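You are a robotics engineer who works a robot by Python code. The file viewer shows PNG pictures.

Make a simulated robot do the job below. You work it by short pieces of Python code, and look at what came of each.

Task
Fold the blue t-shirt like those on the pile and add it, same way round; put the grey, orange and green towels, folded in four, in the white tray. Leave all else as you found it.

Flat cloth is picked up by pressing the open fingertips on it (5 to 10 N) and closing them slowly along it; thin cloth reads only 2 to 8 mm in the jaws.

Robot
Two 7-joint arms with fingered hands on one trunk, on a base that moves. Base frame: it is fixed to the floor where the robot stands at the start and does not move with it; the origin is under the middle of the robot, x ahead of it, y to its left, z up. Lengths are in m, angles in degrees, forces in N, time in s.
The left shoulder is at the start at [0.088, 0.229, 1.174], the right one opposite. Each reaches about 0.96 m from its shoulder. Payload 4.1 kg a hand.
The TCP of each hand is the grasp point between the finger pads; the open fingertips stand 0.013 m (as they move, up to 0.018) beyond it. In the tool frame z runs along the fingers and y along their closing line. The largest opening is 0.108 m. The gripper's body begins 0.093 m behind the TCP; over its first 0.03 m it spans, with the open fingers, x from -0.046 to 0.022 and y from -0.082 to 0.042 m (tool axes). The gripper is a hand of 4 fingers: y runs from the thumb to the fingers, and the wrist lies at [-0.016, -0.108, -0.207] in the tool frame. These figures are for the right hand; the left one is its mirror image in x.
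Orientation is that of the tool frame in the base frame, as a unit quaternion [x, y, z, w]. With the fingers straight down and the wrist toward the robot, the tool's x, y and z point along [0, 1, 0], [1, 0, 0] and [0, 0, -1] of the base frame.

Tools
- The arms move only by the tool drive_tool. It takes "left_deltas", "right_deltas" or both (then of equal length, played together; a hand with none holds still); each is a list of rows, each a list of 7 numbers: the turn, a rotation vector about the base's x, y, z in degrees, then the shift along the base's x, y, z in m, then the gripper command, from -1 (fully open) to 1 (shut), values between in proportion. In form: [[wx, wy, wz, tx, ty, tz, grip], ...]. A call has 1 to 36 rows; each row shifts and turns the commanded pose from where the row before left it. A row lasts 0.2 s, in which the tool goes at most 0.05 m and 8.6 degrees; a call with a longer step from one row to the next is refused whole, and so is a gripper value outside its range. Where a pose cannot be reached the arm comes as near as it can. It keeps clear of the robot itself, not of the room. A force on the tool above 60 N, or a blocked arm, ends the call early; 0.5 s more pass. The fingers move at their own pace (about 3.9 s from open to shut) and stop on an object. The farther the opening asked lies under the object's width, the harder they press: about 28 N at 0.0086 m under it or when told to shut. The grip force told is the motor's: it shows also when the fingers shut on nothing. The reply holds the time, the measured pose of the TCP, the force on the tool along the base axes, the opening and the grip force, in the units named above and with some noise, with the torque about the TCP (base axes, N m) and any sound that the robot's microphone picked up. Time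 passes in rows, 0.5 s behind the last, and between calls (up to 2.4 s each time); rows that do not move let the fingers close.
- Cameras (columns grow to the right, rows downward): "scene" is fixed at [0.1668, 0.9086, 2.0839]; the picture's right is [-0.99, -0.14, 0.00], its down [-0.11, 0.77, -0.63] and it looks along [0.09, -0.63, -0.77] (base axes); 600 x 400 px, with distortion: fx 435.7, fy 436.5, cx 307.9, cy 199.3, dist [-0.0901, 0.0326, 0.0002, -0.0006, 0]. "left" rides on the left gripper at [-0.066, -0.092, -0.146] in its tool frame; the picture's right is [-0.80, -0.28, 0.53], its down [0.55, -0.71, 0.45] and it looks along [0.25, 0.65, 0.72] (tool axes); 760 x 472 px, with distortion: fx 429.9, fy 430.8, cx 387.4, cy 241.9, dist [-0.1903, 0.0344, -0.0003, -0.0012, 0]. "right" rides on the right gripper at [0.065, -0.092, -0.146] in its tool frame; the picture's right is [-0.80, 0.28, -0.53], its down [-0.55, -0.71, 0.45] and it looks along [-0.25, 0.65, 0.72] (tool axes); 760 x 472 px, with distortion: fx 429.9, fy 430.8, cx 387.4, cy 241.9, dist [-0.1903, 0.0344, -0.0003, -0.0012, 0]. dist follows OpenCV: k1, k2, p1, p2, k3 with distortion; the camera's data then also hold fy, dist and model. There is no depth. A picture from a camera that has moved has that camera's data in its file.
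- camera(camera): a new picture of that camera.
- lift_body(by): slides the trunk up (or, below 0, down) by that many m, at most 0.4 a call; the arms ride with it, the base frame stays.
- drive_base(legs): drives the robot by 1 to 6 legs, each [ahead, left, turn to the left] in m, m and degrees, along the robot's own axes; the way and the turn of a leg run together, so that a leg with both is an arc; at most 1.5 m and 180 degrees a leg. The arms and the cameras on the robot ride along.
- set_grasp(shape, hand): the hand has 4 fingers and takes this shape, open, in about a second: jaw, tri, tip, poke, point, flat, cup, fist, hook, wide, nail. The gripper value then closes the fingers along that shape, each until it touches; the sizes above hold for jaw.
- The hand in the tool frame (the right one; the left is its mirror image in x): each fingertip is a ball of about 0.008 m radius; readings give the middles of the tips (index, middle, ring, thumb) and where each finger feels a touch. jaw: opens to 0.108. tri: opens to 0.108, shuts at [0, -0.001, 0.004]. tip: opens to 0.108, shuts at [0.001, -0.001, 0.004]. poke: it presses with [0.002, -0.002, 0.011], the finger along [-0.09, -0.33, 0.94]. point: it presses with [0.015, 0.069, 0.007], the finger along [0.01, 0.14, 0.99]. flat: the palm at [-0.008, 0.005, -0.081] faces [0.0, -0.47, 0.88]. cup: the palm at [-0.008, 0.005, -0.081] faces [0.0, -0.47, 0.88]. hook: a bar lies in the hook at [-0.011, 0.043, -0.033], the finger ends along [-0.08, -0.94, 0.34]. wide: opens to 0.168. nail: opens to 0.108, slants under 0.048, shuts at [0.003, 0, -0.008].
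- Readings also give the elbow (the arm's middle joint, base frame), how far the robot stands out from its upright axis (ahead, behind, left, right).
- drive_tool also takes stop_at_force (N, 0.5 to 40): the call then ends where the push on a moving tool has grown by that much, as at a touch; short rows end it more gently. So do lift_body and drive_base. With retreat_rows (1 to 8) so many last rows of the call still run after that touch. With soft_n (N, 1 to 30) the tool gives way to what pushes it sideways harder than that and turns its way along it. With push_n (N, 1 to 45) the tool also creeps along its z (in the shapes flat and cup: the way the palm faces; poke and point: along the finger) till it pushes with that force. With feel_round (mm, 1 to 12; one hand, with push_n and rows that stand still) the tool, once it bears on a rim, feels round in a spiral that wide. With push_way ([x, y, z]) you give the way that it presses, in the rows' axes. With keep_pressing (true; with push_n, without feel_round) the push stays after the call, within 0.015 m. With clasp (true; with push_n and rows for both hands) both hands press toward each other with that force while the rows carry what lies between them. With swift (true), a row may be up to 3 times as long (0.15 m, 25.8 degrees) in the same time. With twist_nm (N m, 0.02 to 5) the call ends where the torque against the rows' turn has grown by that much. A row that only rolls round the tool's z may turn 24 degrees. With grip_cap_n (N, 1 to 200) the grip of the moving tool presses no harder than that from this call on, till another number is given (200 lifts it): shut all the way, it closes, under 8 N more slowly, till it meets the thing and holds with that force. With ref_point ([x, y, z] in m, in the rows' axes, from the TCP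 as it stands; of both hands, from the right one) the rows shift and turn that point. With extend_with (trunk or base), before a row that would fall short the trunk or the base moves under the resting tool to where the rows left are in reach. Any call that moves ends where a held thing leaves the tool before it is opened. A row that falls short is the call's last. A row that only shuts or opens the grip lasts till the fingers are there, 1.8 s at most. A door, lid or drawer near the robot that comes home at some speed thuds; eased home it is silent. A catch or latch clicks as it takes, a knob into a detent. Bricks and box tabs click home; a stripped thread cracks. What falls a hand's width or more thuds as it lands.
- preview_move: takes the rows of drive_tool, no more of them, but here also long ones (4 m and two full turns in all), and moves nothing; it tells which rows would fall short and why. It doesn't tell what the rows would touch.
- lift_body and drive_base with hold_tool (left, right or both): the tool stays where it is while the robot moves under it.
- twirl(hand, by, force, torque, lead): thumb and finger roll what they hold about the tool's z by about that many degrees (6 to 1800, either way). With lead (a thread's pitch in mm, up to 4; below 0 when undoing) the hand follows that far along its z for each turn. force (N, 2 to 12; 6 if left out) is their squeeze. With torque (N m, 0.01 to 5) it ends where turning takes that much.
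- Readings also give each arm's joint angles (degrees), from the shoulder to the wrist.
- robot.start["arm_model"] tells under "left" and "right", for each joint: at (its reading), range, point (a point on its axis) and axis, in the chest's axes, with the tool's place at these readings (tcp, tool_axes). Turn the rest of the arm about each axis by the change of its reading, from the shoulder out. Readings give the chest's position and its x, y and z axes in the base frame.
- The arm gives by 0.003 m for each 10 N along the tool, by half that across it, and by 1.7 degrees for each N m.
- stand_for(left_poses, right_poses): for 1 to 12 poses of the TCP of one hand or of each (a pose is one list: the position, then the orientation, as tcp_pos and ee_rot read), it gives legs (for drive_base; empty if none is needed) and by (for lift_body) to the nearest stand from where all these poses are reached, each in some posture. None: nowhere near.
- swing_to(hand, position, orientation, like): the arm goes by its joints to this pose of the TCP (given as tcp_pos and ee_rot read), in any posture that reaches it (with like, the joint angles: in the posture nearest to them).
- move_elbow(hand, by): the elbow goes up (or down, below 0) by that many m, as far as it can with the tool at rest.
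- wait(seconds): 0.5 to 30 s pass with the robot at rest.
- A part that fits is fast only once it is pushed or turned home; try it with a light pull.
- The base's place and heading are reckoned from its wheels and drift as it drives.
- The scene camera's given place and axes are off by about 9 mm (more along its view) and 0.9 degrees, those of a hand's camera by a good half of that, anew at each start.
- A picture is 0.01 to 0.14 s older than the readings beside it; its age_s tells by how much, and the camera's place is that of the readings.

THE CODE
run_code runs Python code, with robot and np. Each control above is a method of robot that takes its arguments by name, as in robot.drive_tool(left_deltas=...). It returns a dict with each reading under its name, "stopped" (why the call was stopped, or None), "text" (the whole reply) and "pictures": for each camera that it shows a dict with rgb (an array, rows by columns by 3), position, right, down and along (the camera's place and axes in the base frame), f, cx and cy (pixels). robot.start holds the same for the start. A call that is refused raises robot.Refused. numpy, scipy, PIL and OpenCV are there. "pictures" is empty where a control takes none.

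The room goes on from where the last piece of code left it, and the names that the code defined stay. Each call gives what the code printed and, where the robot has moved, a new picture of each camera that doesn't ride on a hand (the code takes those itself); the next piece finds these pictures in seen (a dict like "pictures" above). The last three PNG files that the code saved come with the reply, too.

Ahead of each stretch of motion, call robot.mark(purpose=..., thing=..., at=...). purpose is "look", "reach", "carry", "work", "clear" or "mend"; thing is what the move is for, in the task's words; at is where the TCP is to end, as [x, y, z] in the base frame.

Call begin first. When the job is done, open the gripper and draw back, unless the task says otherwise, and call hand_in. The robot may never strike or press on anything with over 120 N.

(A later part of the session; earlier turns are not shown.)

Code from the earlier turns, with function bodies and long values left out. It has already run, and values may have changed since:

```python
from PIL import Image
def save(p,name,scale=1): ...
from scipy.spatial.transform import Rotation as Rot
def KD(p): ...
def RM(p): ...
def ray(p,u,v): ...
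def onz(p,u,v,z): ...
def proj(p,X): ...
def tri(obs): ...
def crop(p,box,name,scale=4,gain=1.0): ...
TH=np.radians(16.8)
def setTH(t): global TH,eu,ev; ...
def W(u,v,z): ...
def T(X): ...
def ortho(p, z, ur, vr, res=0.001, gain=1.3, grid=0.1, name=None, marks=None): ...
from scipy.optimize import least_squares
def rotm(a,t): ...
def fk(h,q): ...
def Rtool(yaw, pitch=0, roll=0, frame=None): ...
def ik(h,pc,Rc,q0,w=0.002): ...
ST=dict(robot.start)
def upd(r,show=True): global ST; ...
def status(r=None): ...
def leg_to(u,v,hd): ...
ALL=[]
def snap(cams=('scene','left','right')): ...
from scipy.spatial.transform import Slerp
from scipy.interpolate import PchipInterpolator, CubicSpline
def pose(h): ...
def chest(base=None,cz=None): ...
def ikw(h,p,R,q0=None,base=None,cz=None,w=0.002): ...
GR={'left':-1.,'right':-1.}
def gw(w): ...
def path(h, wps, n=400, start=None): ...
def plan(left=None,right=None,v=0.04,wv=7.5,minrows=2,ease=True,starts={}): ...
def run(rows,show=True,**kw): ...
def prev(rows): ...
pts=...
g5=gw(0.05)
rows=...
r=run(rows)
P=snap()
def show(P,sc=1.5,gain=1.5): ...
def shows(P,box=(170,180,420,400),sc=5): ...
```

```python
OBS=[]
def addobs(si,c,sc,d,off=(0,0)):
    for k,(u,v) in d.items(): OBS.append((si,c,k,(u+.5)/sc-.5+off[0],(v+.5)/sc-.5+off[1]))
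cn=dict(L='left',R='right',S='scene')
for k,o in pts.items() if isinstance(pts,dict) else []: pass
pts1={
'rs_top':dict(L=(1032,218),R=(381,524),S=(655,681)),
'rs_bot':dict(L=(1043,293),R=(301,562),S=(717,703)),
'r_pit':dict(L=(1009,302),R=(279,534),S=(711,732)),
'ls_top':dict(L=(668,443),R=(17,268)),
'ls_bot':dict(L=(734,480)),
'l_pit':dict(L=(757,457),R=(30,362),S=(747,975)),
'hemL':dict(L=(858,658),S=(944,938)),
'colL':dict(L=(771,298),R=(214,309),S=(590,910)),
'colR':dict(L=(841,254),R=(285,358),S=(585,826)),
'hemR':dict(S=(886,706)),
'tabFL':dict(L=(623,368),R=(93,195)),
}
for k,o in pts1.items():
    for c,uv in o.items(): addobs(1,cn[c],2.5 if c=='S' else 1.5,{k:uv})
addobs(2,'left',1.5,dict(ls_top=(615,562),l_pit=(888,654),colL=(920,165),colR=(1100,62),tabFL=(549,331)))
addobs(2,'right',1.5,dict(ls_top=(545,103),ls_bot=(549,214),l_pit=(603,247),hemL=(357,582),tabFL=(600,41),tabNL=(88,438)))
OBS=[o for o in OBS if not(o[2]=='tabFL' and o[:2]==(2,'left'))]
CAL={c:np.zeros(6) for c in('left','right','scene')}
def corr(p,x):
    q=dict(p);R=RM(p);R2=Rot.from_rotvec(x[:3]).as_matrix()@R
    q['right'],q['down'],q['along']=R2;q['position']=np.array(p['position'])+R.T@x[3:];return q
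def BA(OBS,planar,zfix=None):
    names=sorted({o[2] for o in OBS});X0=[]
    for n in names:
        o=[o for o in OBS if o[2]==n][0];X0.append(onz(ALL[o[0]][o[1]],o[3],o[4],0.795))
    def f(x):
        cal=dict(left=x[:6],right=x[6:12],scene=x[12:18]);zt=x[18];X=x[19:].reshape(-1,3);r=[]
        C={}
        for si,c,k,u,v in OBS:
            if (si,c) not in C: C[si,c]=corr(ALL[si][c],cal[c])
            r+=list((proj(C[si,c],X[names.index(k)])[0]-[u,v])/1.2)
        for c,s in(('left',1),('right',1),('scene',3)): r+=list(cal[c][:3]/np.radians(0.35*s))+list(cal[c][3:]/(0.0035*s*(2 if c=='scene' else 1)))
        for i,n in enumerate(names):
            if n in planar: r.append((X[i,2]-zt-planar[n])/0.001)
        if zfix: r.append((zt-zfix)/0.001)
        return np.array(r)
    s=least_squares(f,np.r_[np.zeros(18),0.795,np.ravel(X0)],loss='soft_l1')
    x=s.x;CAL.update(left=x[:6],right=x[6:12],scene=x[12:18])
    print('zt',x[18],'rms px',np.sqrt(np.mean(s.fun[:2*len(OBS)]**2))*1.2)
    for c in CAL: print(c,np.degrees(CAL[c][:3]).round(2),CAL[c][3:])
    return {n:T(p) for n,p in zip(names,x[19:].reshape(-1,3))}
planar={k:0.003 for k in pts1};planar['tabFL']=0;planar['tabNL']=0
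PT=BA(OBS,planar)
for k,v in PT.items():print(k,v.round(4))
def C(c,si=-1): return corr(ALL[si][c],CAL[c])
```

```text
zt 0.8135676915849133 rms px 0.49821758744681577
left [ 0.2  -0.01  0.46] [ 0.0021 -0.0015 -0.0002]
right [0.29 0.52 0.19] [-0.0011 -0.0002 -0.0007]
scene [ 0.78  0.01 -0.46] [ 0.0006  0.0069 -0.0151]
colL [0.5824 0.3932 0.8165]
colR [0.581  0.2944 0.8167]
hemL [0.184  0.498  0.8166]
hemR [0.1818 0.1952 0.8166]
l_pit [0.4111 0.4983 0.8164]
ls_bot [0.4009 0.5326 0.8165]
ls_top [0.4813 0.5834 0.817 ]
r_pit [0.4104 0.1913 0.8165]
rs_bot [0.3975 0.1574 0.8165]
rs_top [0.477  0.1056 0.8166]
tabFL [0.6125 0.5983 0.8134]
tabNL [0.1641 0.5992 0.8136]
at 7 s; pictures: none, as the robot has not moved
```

```python
g4=gw(0.042)
def still(n,**g):
    return {h+'_deltas':[[0,0,0,0,0,0,GR[h] if x is None else x] for _ in range(n)] for h,x in g.items()}
robot.mark(purpose='reach',thing='blue t-shirt',at=W(0.455,0.543,0.829).tolist())
rows,tr=plan(left=[((0.456,0.544,0.862),Rtool(17),g4),((0.455,0.543,0.838),Rtool(18),g4)],right=[((0.221,0.482,0.862),Rtool(1),g4),((0.221,0.483,0.838),Rtool(0),g4)],v=0.022)
r=run(rows)
r=run(still(5,left=None,right=None),push_n=7)
print(r['text'])
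P=snap();show(P)
```

```text
t=8.2 stopped=None
 L uvz=[0.4546 0.5421 0.8384] w=0.0398 gf=0.0 F=[-0.8 -0.3 -0.6] q=[  80   64  -89   94 -124   59 -102] elb=[0.14 0.74 1.19]
 R uvz=[0.2203 0.483  0.838 ] w=0.0421 gf=0.1 F=[ 0.  -1.5  1.2] q=[ 106   -2  -94   86 -114   79  -64] elb=[0.2  0.19 1.22]
 base uv=[-0.229  0.242] hd=18.6 chest z=1.140
t=9.7 stopped=None
 L uvz=[0.4551 0.5424 0.8289] w=0.0418 gf=0.0 F=[-2.2  0.5  8.6] q=[  79   64  -89   93 -125   58 -101] elb=[0.14 0.74 1.18]
 R uvz=[0.2198 0.4829 0.831 ] w=0.0423 gf=0.1 F=[ 0.3 -0.2  0.1] q=[ 106   -2  -95   85 -115   78  -63] elb=[0.2  0.2  1.21]
 base uv=[-0.229  0.242] hd=18.6 chest z=1.140
clock: 9.7
left_tcp_pos: [0.2698, 0.6546, 0.8289]
left_ee_rot: [0.457, 0.889, 0.001, 0.002]
left_wrist_force: [-2.2, 0.5, 8.6]
left_mean force: [-1.3, 0.22, 3.09]
left_moment: [-0.05, -0.14, -0.13]
left_grip_width: 0.0418
left_gripper_force: 0.0
left_shape: jaw
left_fingertips: [[-0.0077, 0.0278, 0.0042], [0.0095, 0.029, 0.0043], [0.0277, 0.029, -0.0003], [0.002, -0.029, 0.0033]]
left_joint angles: [79.2, 63.5, -89.1, 92.9, -124.6, 57.9, -101.1]
left_elbow: [-0.092, 0.75, 1.182]
right_tcp_pos: [0.0635, 0.5268, 0.831]
right_ee_rot: [0.59, 0.807, -0.002, 0.002]
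right_wrist_force: [0.3, -0.2, 0.1]
right_mean force: [0.0, -1.01, 0.67]
right_moment: [0.07, 0.02, 0.04]
right_grip_width: 0.0423
right_gripper_force: 0.1
right_shape: jaw
right_fingertips: [[0.0075, 0.0284, 0.0038], [-0.0097, 0.0288, 0.0043], [-0.0269, 0.0284, -0.0001], [-0.0025, -0.0292, 0.0028]]
right_joint angles: [105.8, -2.1, -94.8, 85.3, -114.9, 78.5, -63.4]
right_elbow: [0.133, 0.247, 1.21]
left joints allow a turn about the tool's z of: [30.0, -120.0]
right joints allow a turn about the tool's z of: [10.0, -70.0]
trunk travel left (down, up): [-0.648, 0.292]
robot x, y, heading: [-0.2913, 0.1619, 18.6]
stands out: [0.75, 0.29, 0.58, 0.32]
chest position: [-0.2884, 0.1669, 1.1404]
chest axes: [[0.9489, 0.3156, -0.0032], [-0.3156, 0.9489, -0.002], [0.0024, 0.0029, 1.0]]
snap 3
at 10 s; pictures: scene, l.png, r.png
```

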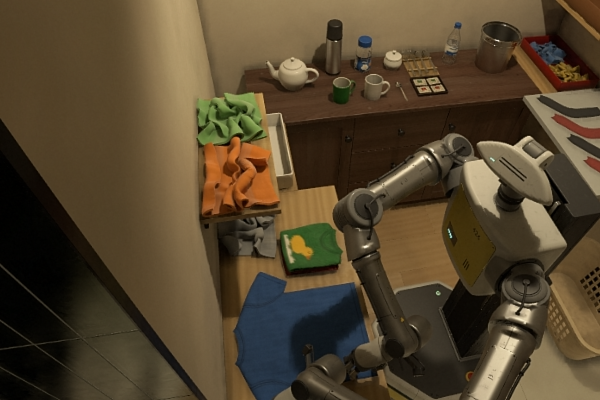

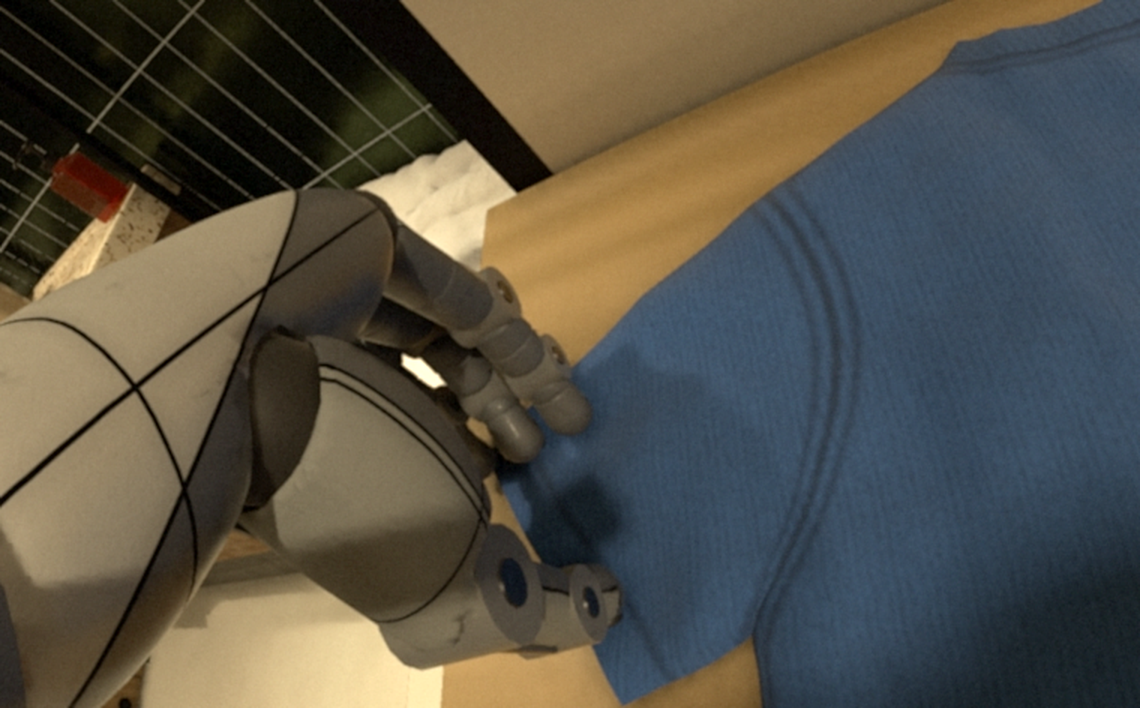

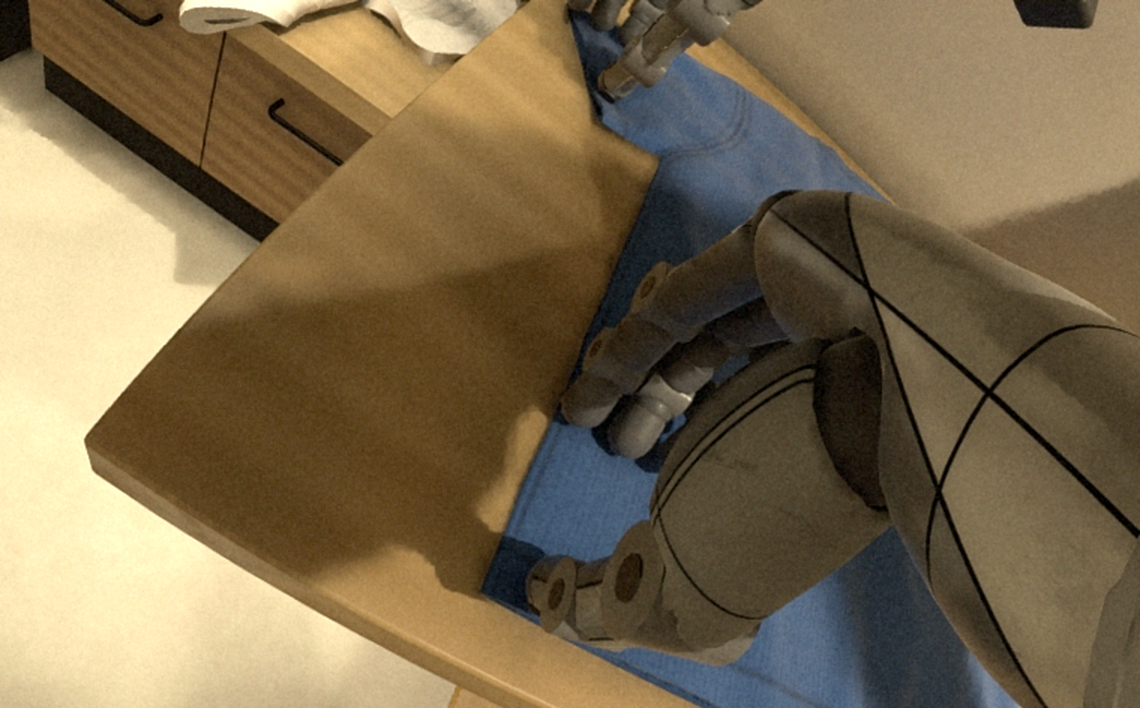

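```python
def close_rows(h,shift=(0,0,0),pre=3,n=10,post=2,pitch=0.0,gend=1.0):
    _,R=pose(h);rv=-R[:,0]*pitch/max(pre,1);g0=GR[h];d=W(*shift)/n
    return [list(rv)+[0,0,0,g0] for _ in range(pre)]+[[0,0,0]+list(d)+[g0+(gend-g0)*(i+1)/n] for i in range(n)]+[[0]*6+[gend] for _ in range(post)]
robot.mark(purpose='work',thing='blue t-shirt',at=W(0.455,0.543,0.829).tolist())
r=run(dict(left_deltas=close_rows('left',pitch=1),right_deltas=close_rows('right',(0.012,0,0),pitch=1.2)),push_n=7)
print(r['text'][:1500])
P=snap();show(P)
```

```text
t=13.2 stopped=None
 L uvz=[0.4557 0.5427 0.8269] w=0.0016 gf=27.8 F=[-1.5  2.7  7.6] q=[  79   63  -89   94 -127   58  -99] elb=[0.14 0.74 1.18]
 R uvz=[0.2314 0.4842 0.8273] w=0.0061 gf=27.9 F=[-1.3  0.3  8.1] q=[ 106   -2  -96   84 -116   78  -63] elb=[0.2  0.2  1.21]
 base uv=[-0.229  0.242] hd=18.6 chest z=1.140
clock: 13.2
left_tcp_pos: [0.2703, 0.6551, 0.8269]
left_ee_rot: [0.456, 0.89, 0.009, 0.008]
left_wrist_force: [-1.5, 2.7, 7.6]
left_mean force: [-1.98, 2.58, 8.75]
left_moment: [-0.25, -0.16, -0.15]
left_grip_width: 0.0016
left_gripper_force: 27.8
left_shape: jaw
left_fingertips: [[-0.013, 0.0042, 0.0031], [0.0105, 0.0048, 0.0022], [0.0281, 0.0028, 0.0004], [-0.0024, 0.0009, -0.0009]]
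left_joint angles: [78.8, 63.4, -89.1, 93.5, -126.6, 57.8, -99.4]
left_elbow: [-0.092, 0.75, 1.18]
right_tcp_pos: [0.0742, 0.5315, 0.8273]
right_ee_rot: [0.59, 0.807, 0.01, 0.008]
right_wrist_force: [-1.3, 0.3, 8.1]
right_mean force: [-1.0, -0.83, 7.56]
right_moment: [0.19, -0.02, 0.06]
right_grip_width: 0.0061
right_gripper_force: 27.9
right_shape: jaw
right_fingertips: [[0.0106, 0.0084, 0.0027], [-0.0095, 0.008, 0.0022], [-0.0273, 0.0047, -0.0002], [0.0017, -0.0022, 0.0001]]
right_joint angles: [105.6, -2.4, -95.7, 84.2, -116.2, 77.9, -63.4]
right_elbow: [0.133, 0.248, 1.208]
left joints allow a turn about the tool's z of: [30.0, -120.0]
right joints allow a turn about the tool's z of: [0.0, -70.0]
trunk travel left (down, up): [-0.648, 0.292]
robot x, y, heading: [-0.2913, 0.162, 18.6]
stands out: [0.74, 0.29, 0.58, 0.32]
chest position: [-0.2891, 0.1668, 1.1404]
chest axes: [[0.9489, 0.3156, -0.0025], [-0.3156, 0.9489, -0.0021], [0.0017, 0.0028, 1.0]]
snap 4
at 13 s; pictures: scene, l.png, r.png
```

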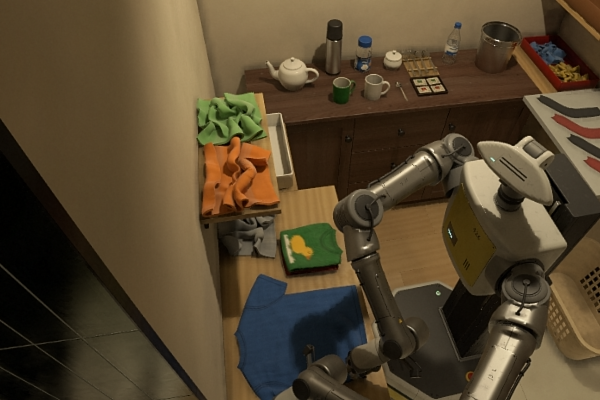

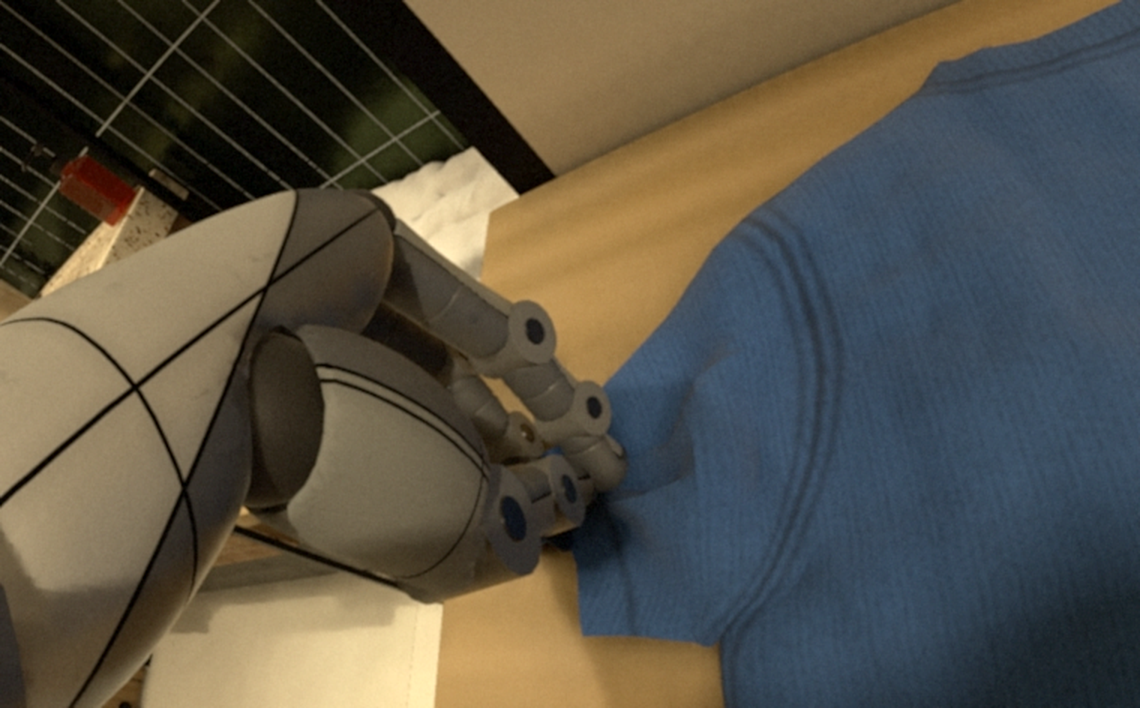

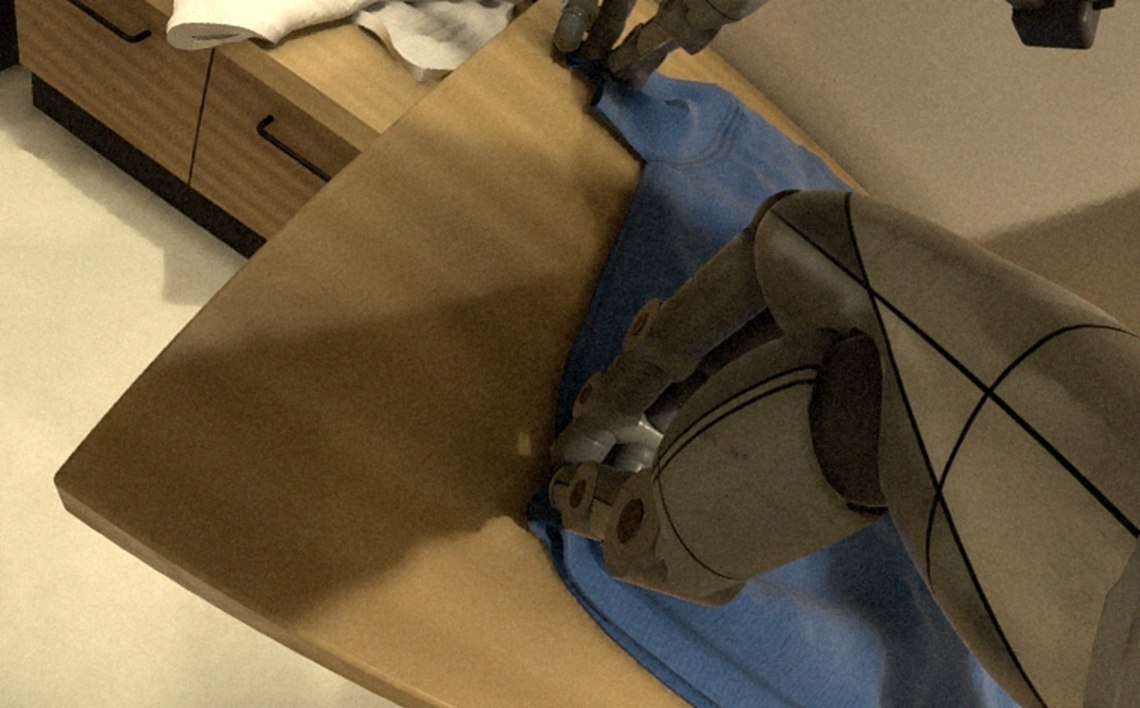

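```python
def arc(p0,p1,h,R0,R1,a0,a1,n=5,g=None):
    # elliptical arc p0->p1 (uvz), angle from a0 to a1 (deg of 180); R0,R1: (yaw,pitch,roll)
    p0=np.array(p0,float);p1=np.array(p1,float);o=[]
    for a in np.linspace(a0,a1,n+1)[1:]:
        t=(1-np.cos(np.radians(a)))/2;p=p0+(p1-p0)*t;p[2]+=h*np.sin(np.radians(a))
        o.append((tuple(p),Rtool(*(np.array(R0)+(np.array(R1,float)-R0)*a/180)),g))
    return o
AL=((0.4557,0.5427,0.829),(0.455,0.316,0.846),0.088,(18,1,0),(-8,0,36))
AR=((0.2314,0.4842,0.829),(0.226,0.376,0.848),0.040,(0,1,0),(5,0,30))
robot.mark(purpose='work',thing='blue t-shirt',at=W(*AL[1]).tolist())
rows,tr=plan(left=arc(*AL,0,70),right=arc(*AR,0,70),v=0.02)
r=run(rows)
P=snap();show(P);shows(P)
```

```text
t=15.5 stopped=None
 L uvz=[0.4547 0.468  0.9127] w=0.0000 gf=28.0 F=[-0.5 -0.1 -0.6] q=[  92   55  -90   94 -120   74 -112] elb=[0.18 0.68 1.23]
 R uvz=[0.2306 0.4479 0.8699] w=0.0047 gf=27.9 F=[-2.   0.2 -0.7] q=[ 103   11  -90  102 -124   76  -56] elb=[0.23 0.11 1.22]
 base uv=[-0.229  0.242] hd=18.6 chest z=1.140
snap 5
at 16 s; pictures: scene, l.png, r.png, s.png
```

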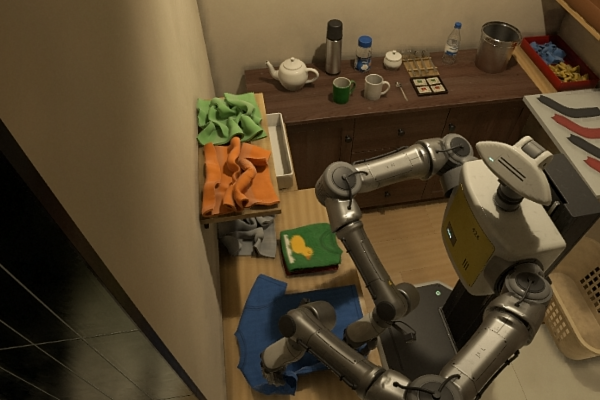

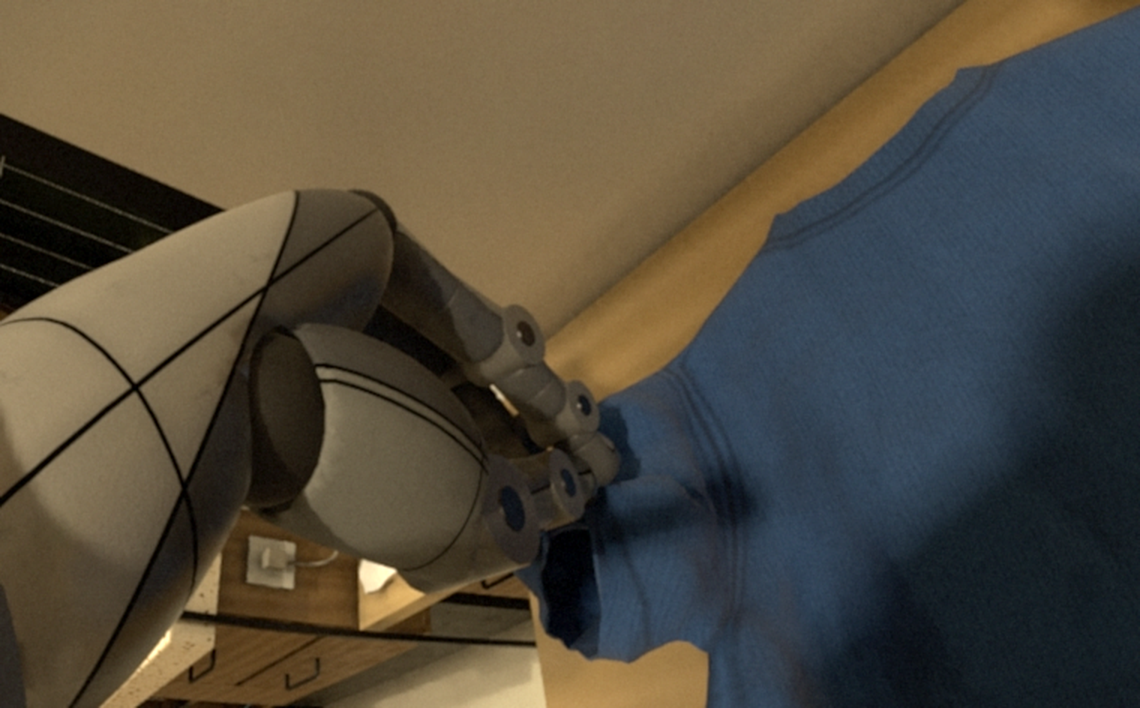

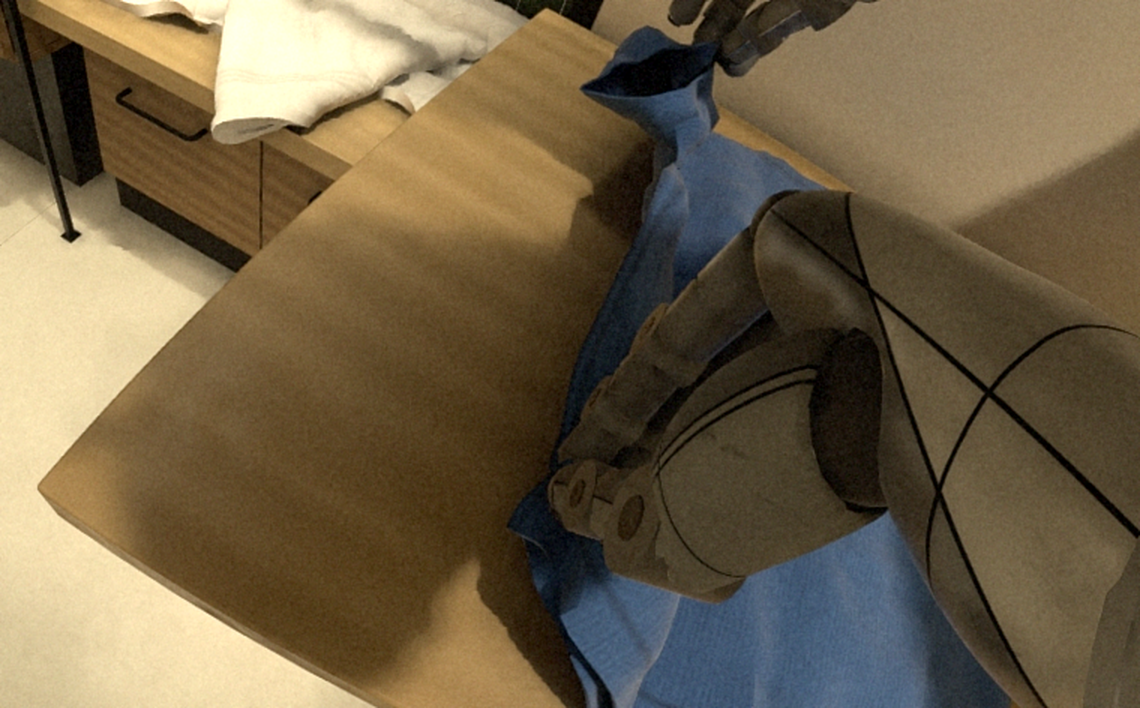

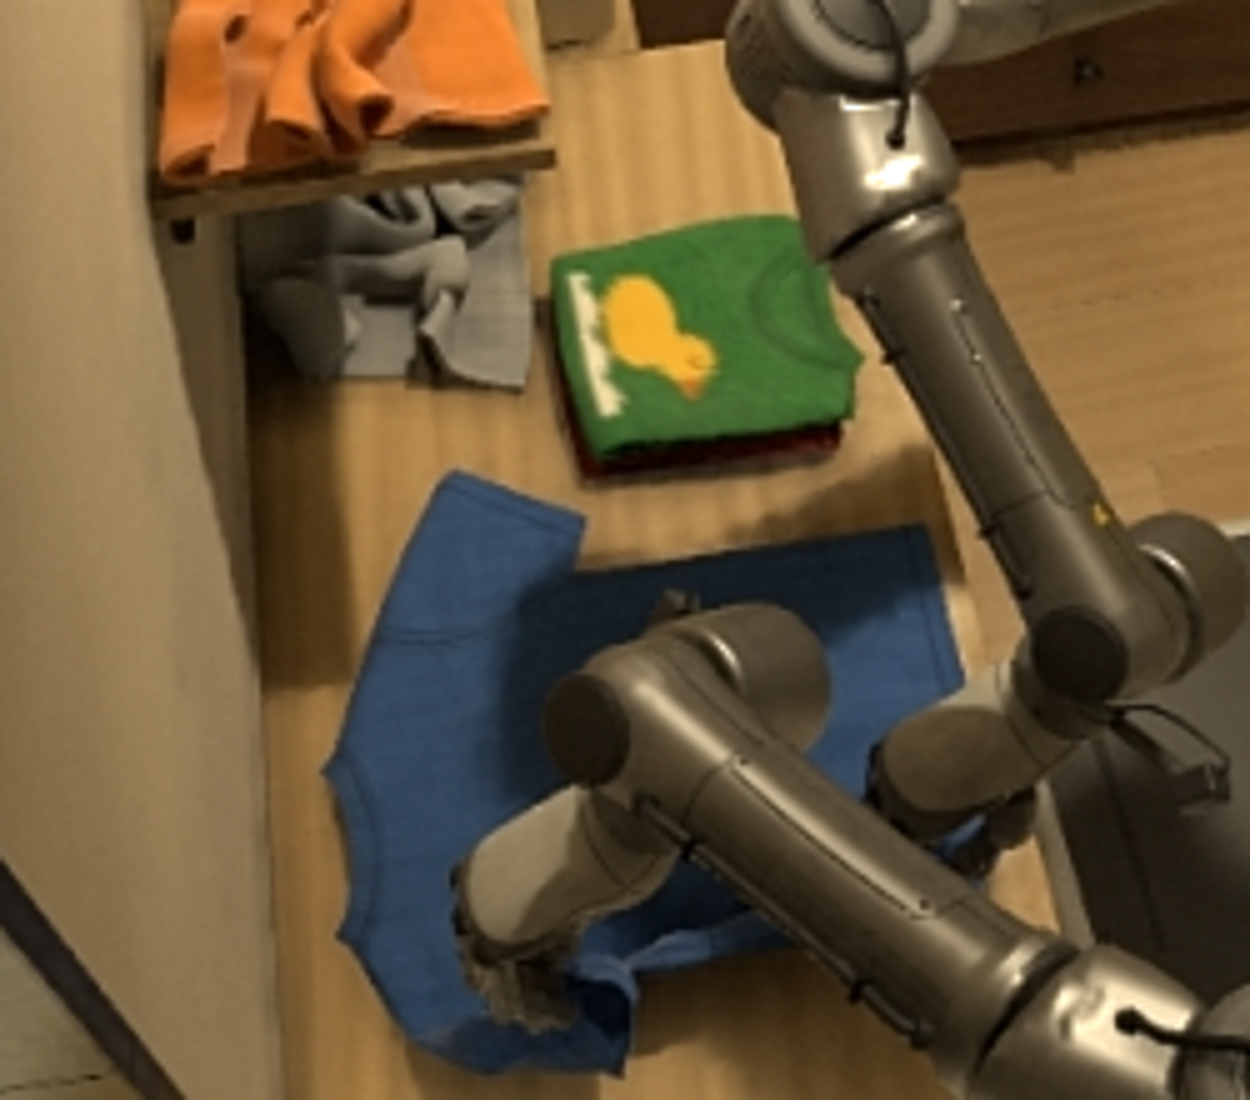

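```python
AL=((0.4557,0.5427,0.829),(0.455,0.320,0.848),0.088,(18,1,0),(-8,0,36))
AR=((0.2314,0.4842,0.829),(0.224,0.378,0.850),0.040,(0,1,0),(5,0,30))
rows,tr=plan(left=arc(*AL,70,180),right=arc(*AR,70,180),v=0.02)
r=run(rows)
P=snap();show(P);shows(P)
```

```text
t=19.2 stopped=None
 L uvz=[0.4554 0.3197 0.8481] w=0.0000 gf=27.8 F=[-0.1  0.1  0. ] q=[  94   26  -98   82 -129   83 -116] elb=[0.24 0.5  1.2 ]
 R uvz=[0.2231 0.3783 0.8505] w=0.0047 gf=28.0 F=[0.4 0.  1.3] q=[  91   27  -92  122 -147   67  -42] elb=[ 0.25 -0.02  1.18]
 base uv=[-0.229  0.242] hd=18.6 chest z=1.140
snap 6
at 19 s; pictures: scene, l.png, r.png, s.png
```

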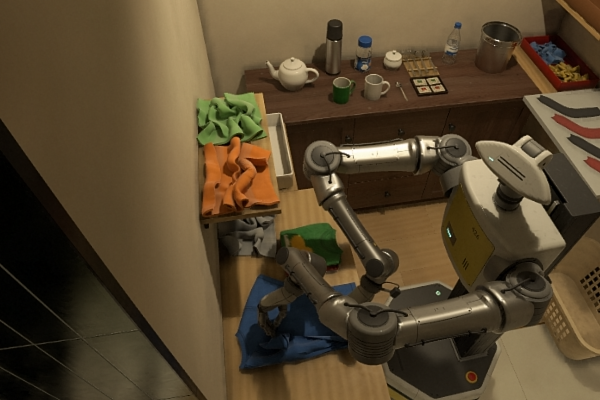

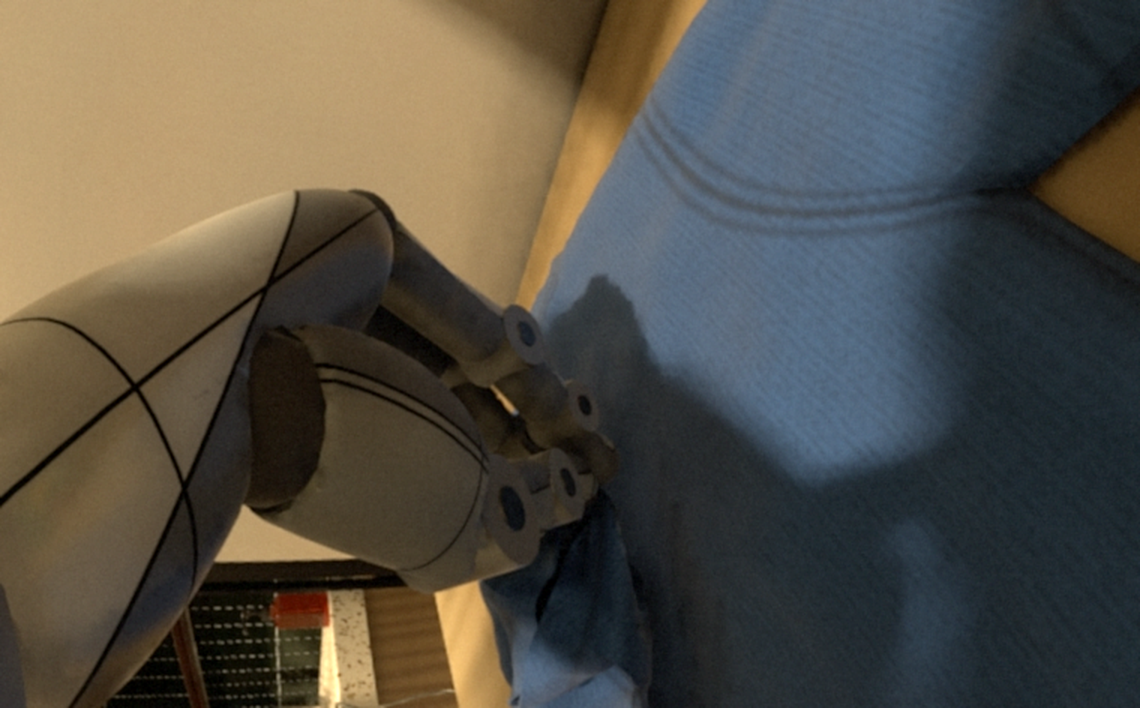

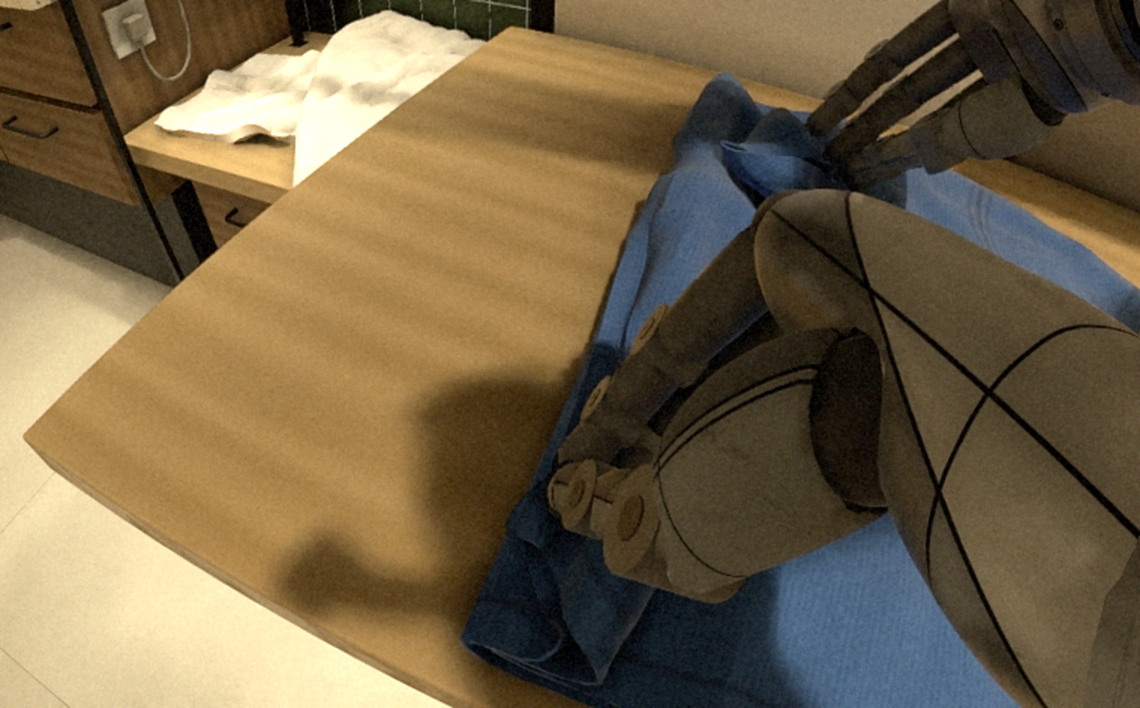

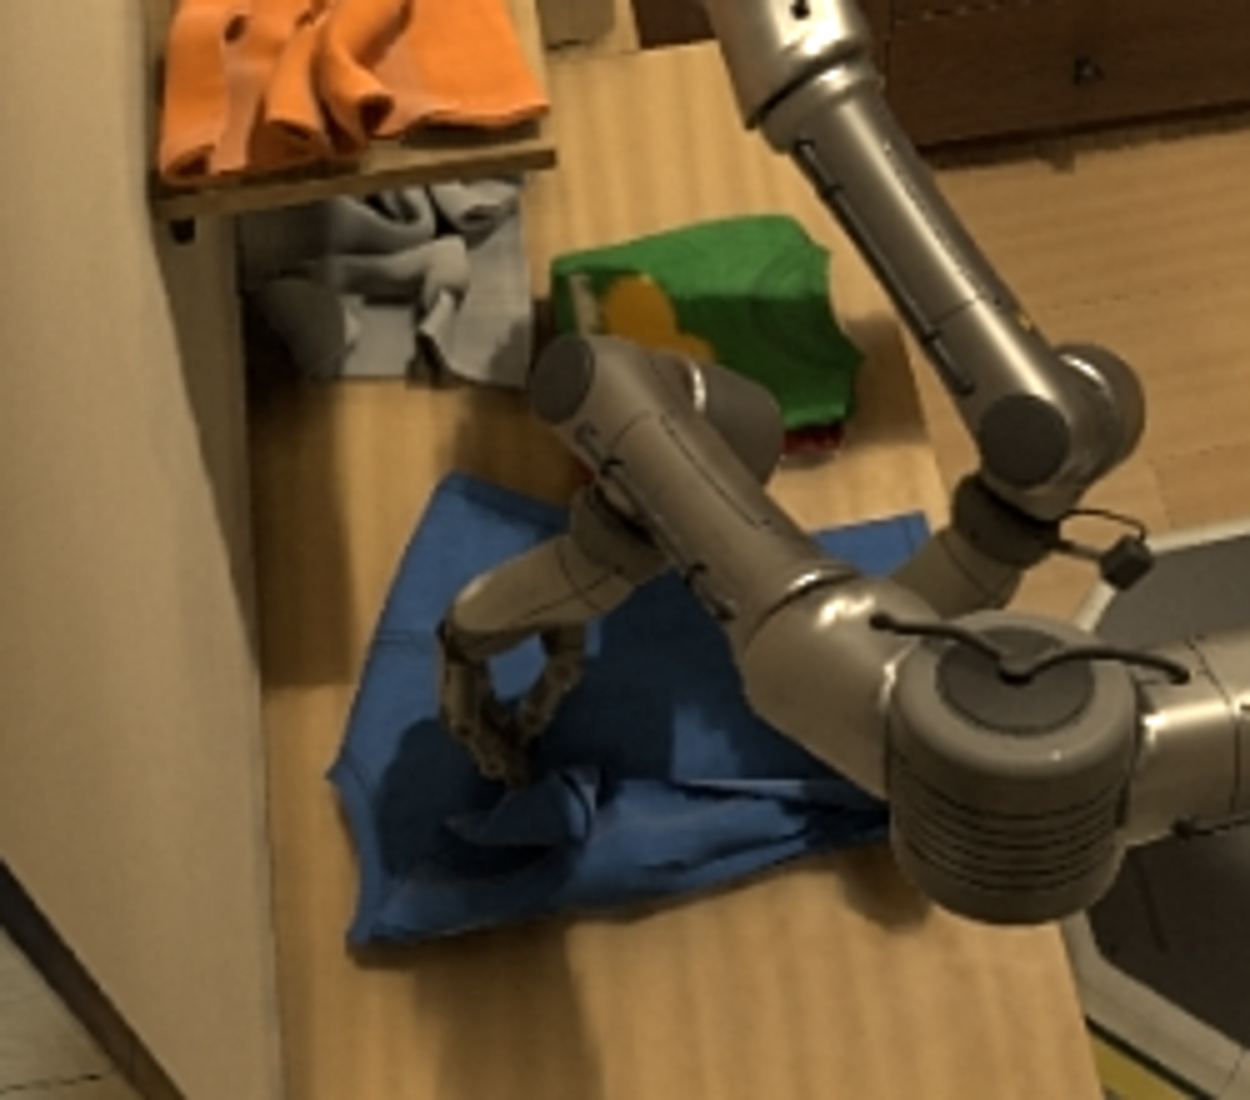

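```python
ZT=0.8145
def top(c,z=ZT+0.004,ur=(0.12,0.66),vr=(-0.1,0.64),res=0.0006,name=None,si=-1,gain=1.7,grid=0.05,marks=None):
    return ortho(C(c,si),z,ur,vr,res,gain,grid,name or 'top_%s.png'%c,marks)
top('scene');top('right');top('scene',z=0.85,si=2,name='pile.png',vr=(-0.15,0.3),ur=(0.12,0.5),res=0.0005);
```

```text
at 19 s; pictures: top_scene.png, top_right.png, pile.png
```

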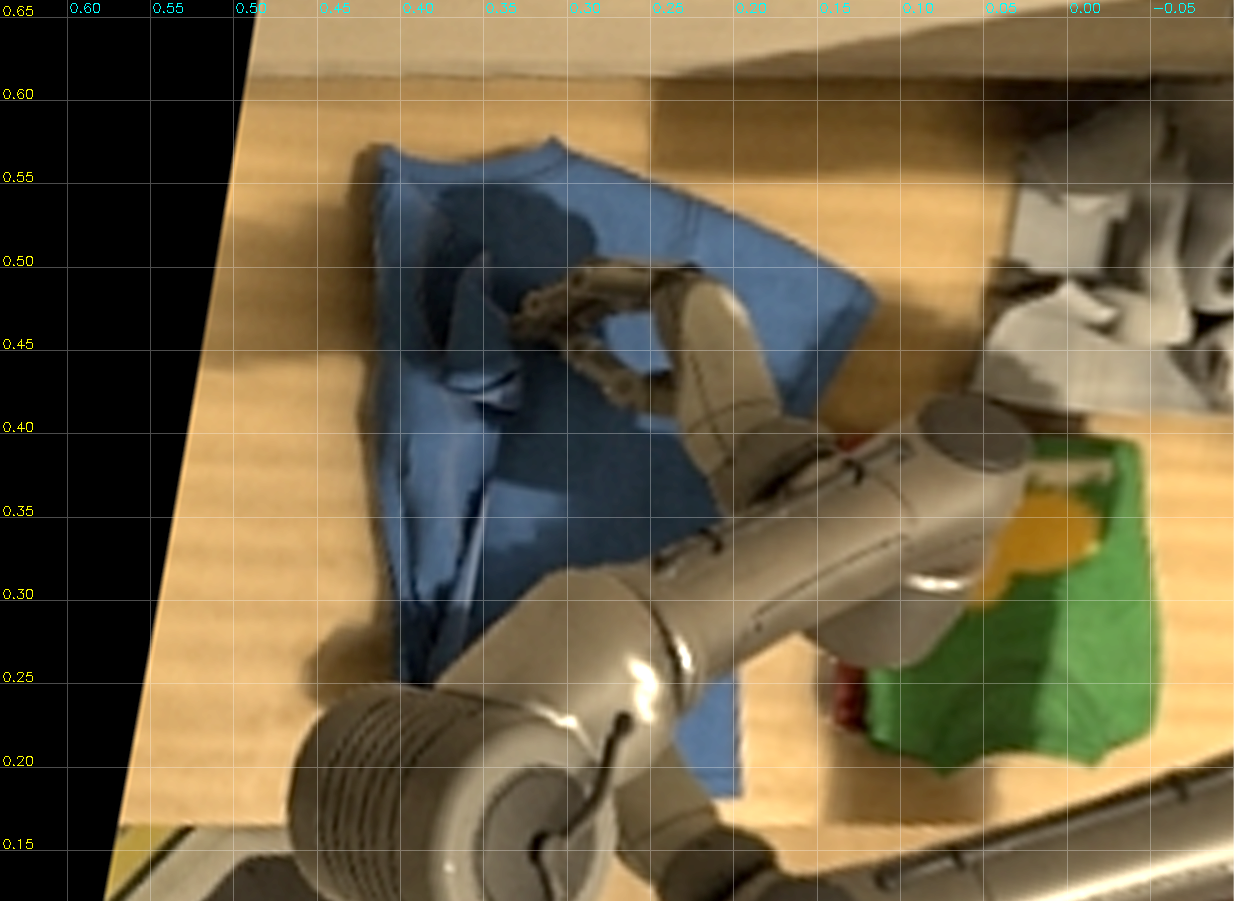

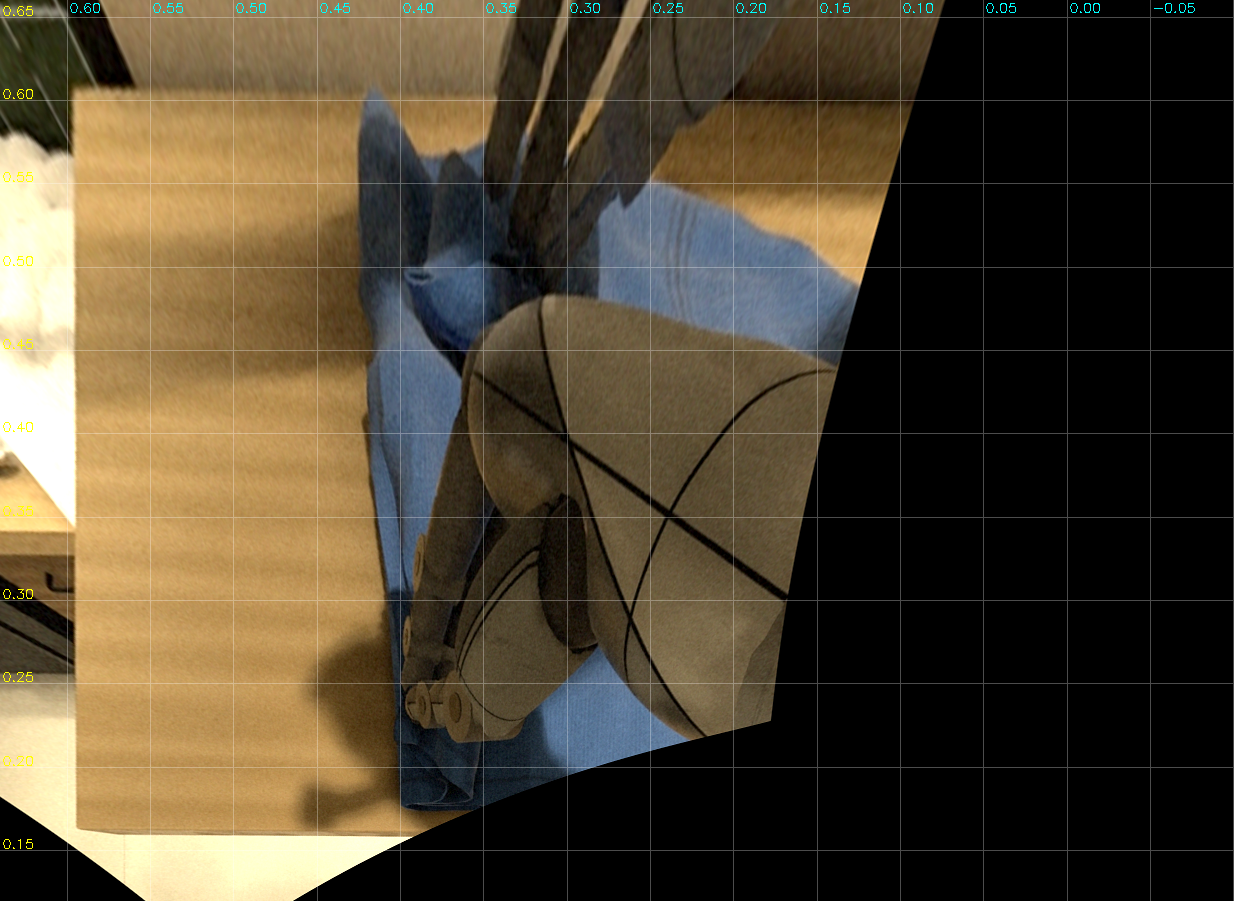

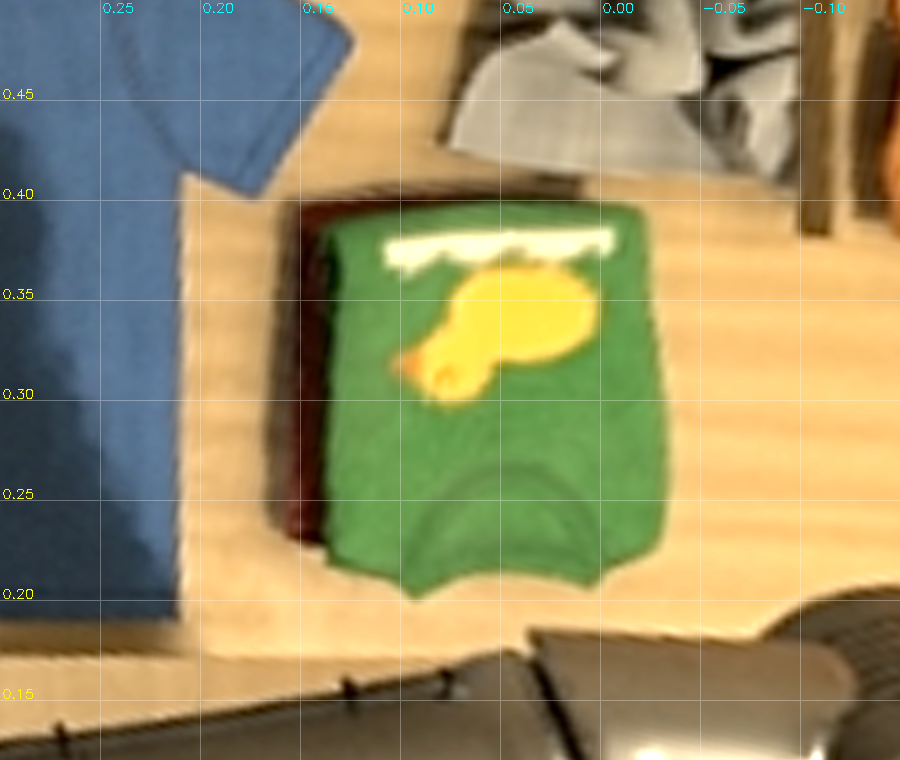

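```python
crop(P['right'],(270,300,480,472),'c.png',6,2.2)
for h,p,ys in(('left',(0.455,0.35,0.85),((-8,50),(-20,55),(-20,65))),('right',(0.224,0.40,0.86),((5,50),(5,65),(15,65),(25,65),(15,75)))):
    for yaw,roll in ys:
        q,e,er,pts=ikw(h,W(*p),Rtool(yaw,0,roll))
        print(h,p,yaw,roll,q.round(0),round(e,3),round(er,1),T(pts[3]).round(2),T(pts[5]).round(2))
rows,tr=plan(left=[((0.457,0.365,0.895),Rtool(-10,0,45)),((0.458,0.350,0.853),Rtool(-12,0,50))],right=[((0.224,0.412,0.882),Rtool(8,0,52)),((0.222,0.398,0.860),Rtool(10,0,66))],v=0.02,wv=6)
prev(rows);
```

```text
left (0.455, 0.35, 0.85) -8 50 [  96.   22. -104.   80. -131.   90. -120.] 0.0 0.0 [0.25 0.47 1.19] [0.33 0.22 1.  ]
left (0.455, 0.35, 0.85) -20 55 [  97.   23. -108.   88. -138.   86. -121.] 0.0 0.0 [0.24 0.48 1.2 ] [0.3  0.24 0.98]
left (0.455, 0.35, 0.85) -20 65 [  98.   17. -112.   84. -139.   92. -123.] 0.0 0.0 [0.24 0.44 1.19] [0.29 0.22 0.95]
right (0.224, 0.4, 0.86) 5 50 [  70.   33.  -79.  124. -163.   59.  -45.] 0.0 0.0 [ 0.22 -0.09  1.05] [0.13 0.22 0.98]
right (0.224, 0.4, 0.86) 5 65 [  37.   30.  -55.  121. -163.   45.  -72.] 0.0 0.0 [ 0.1  -0.13  0.88] [0.13 0.2  0.93]
right (0.224, 0.4, 0.86) 15 65 [  56.   38.  -72.  118. -163.   31.  -55.] 0.0 0.0 [ 0.18 -0.15  0.99] [0.17 0.18 0.93]
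right (0.224, 0.4, 0.86) 25 65 [  68.   39.  -83.  112. -163.   16.  -48.] 0.0 0.0 [ 0.21 -0.13  1.06] [0.21 0.18 0.93]
right (0.224, 0.4, 0.86) 15 75 [  45.   36.  -65.  114. -163.   20.  -59.] 0.0 0.0 [ 0.14 -0.16  0.94] [0.17 0.17 0.9 ]
9 rows; every row is in reach
left fingertips at the last pose, as now bent (base frame): [[0.338, 0.469, 0.842], [0.333, 0.481, 0.858], [0.33, 0.49, 0.874], [0.334, 0.47, 0.851]]
right fingertips at the last pose, as now bent (base frame): [[0.1, 0.456, 0.861], [0.098, 0.448, 0.849], [0.1, 0.438, 0.835], [0.089, 0.446, 0.861]]
at 19 s; pictures: scene, c.png
```

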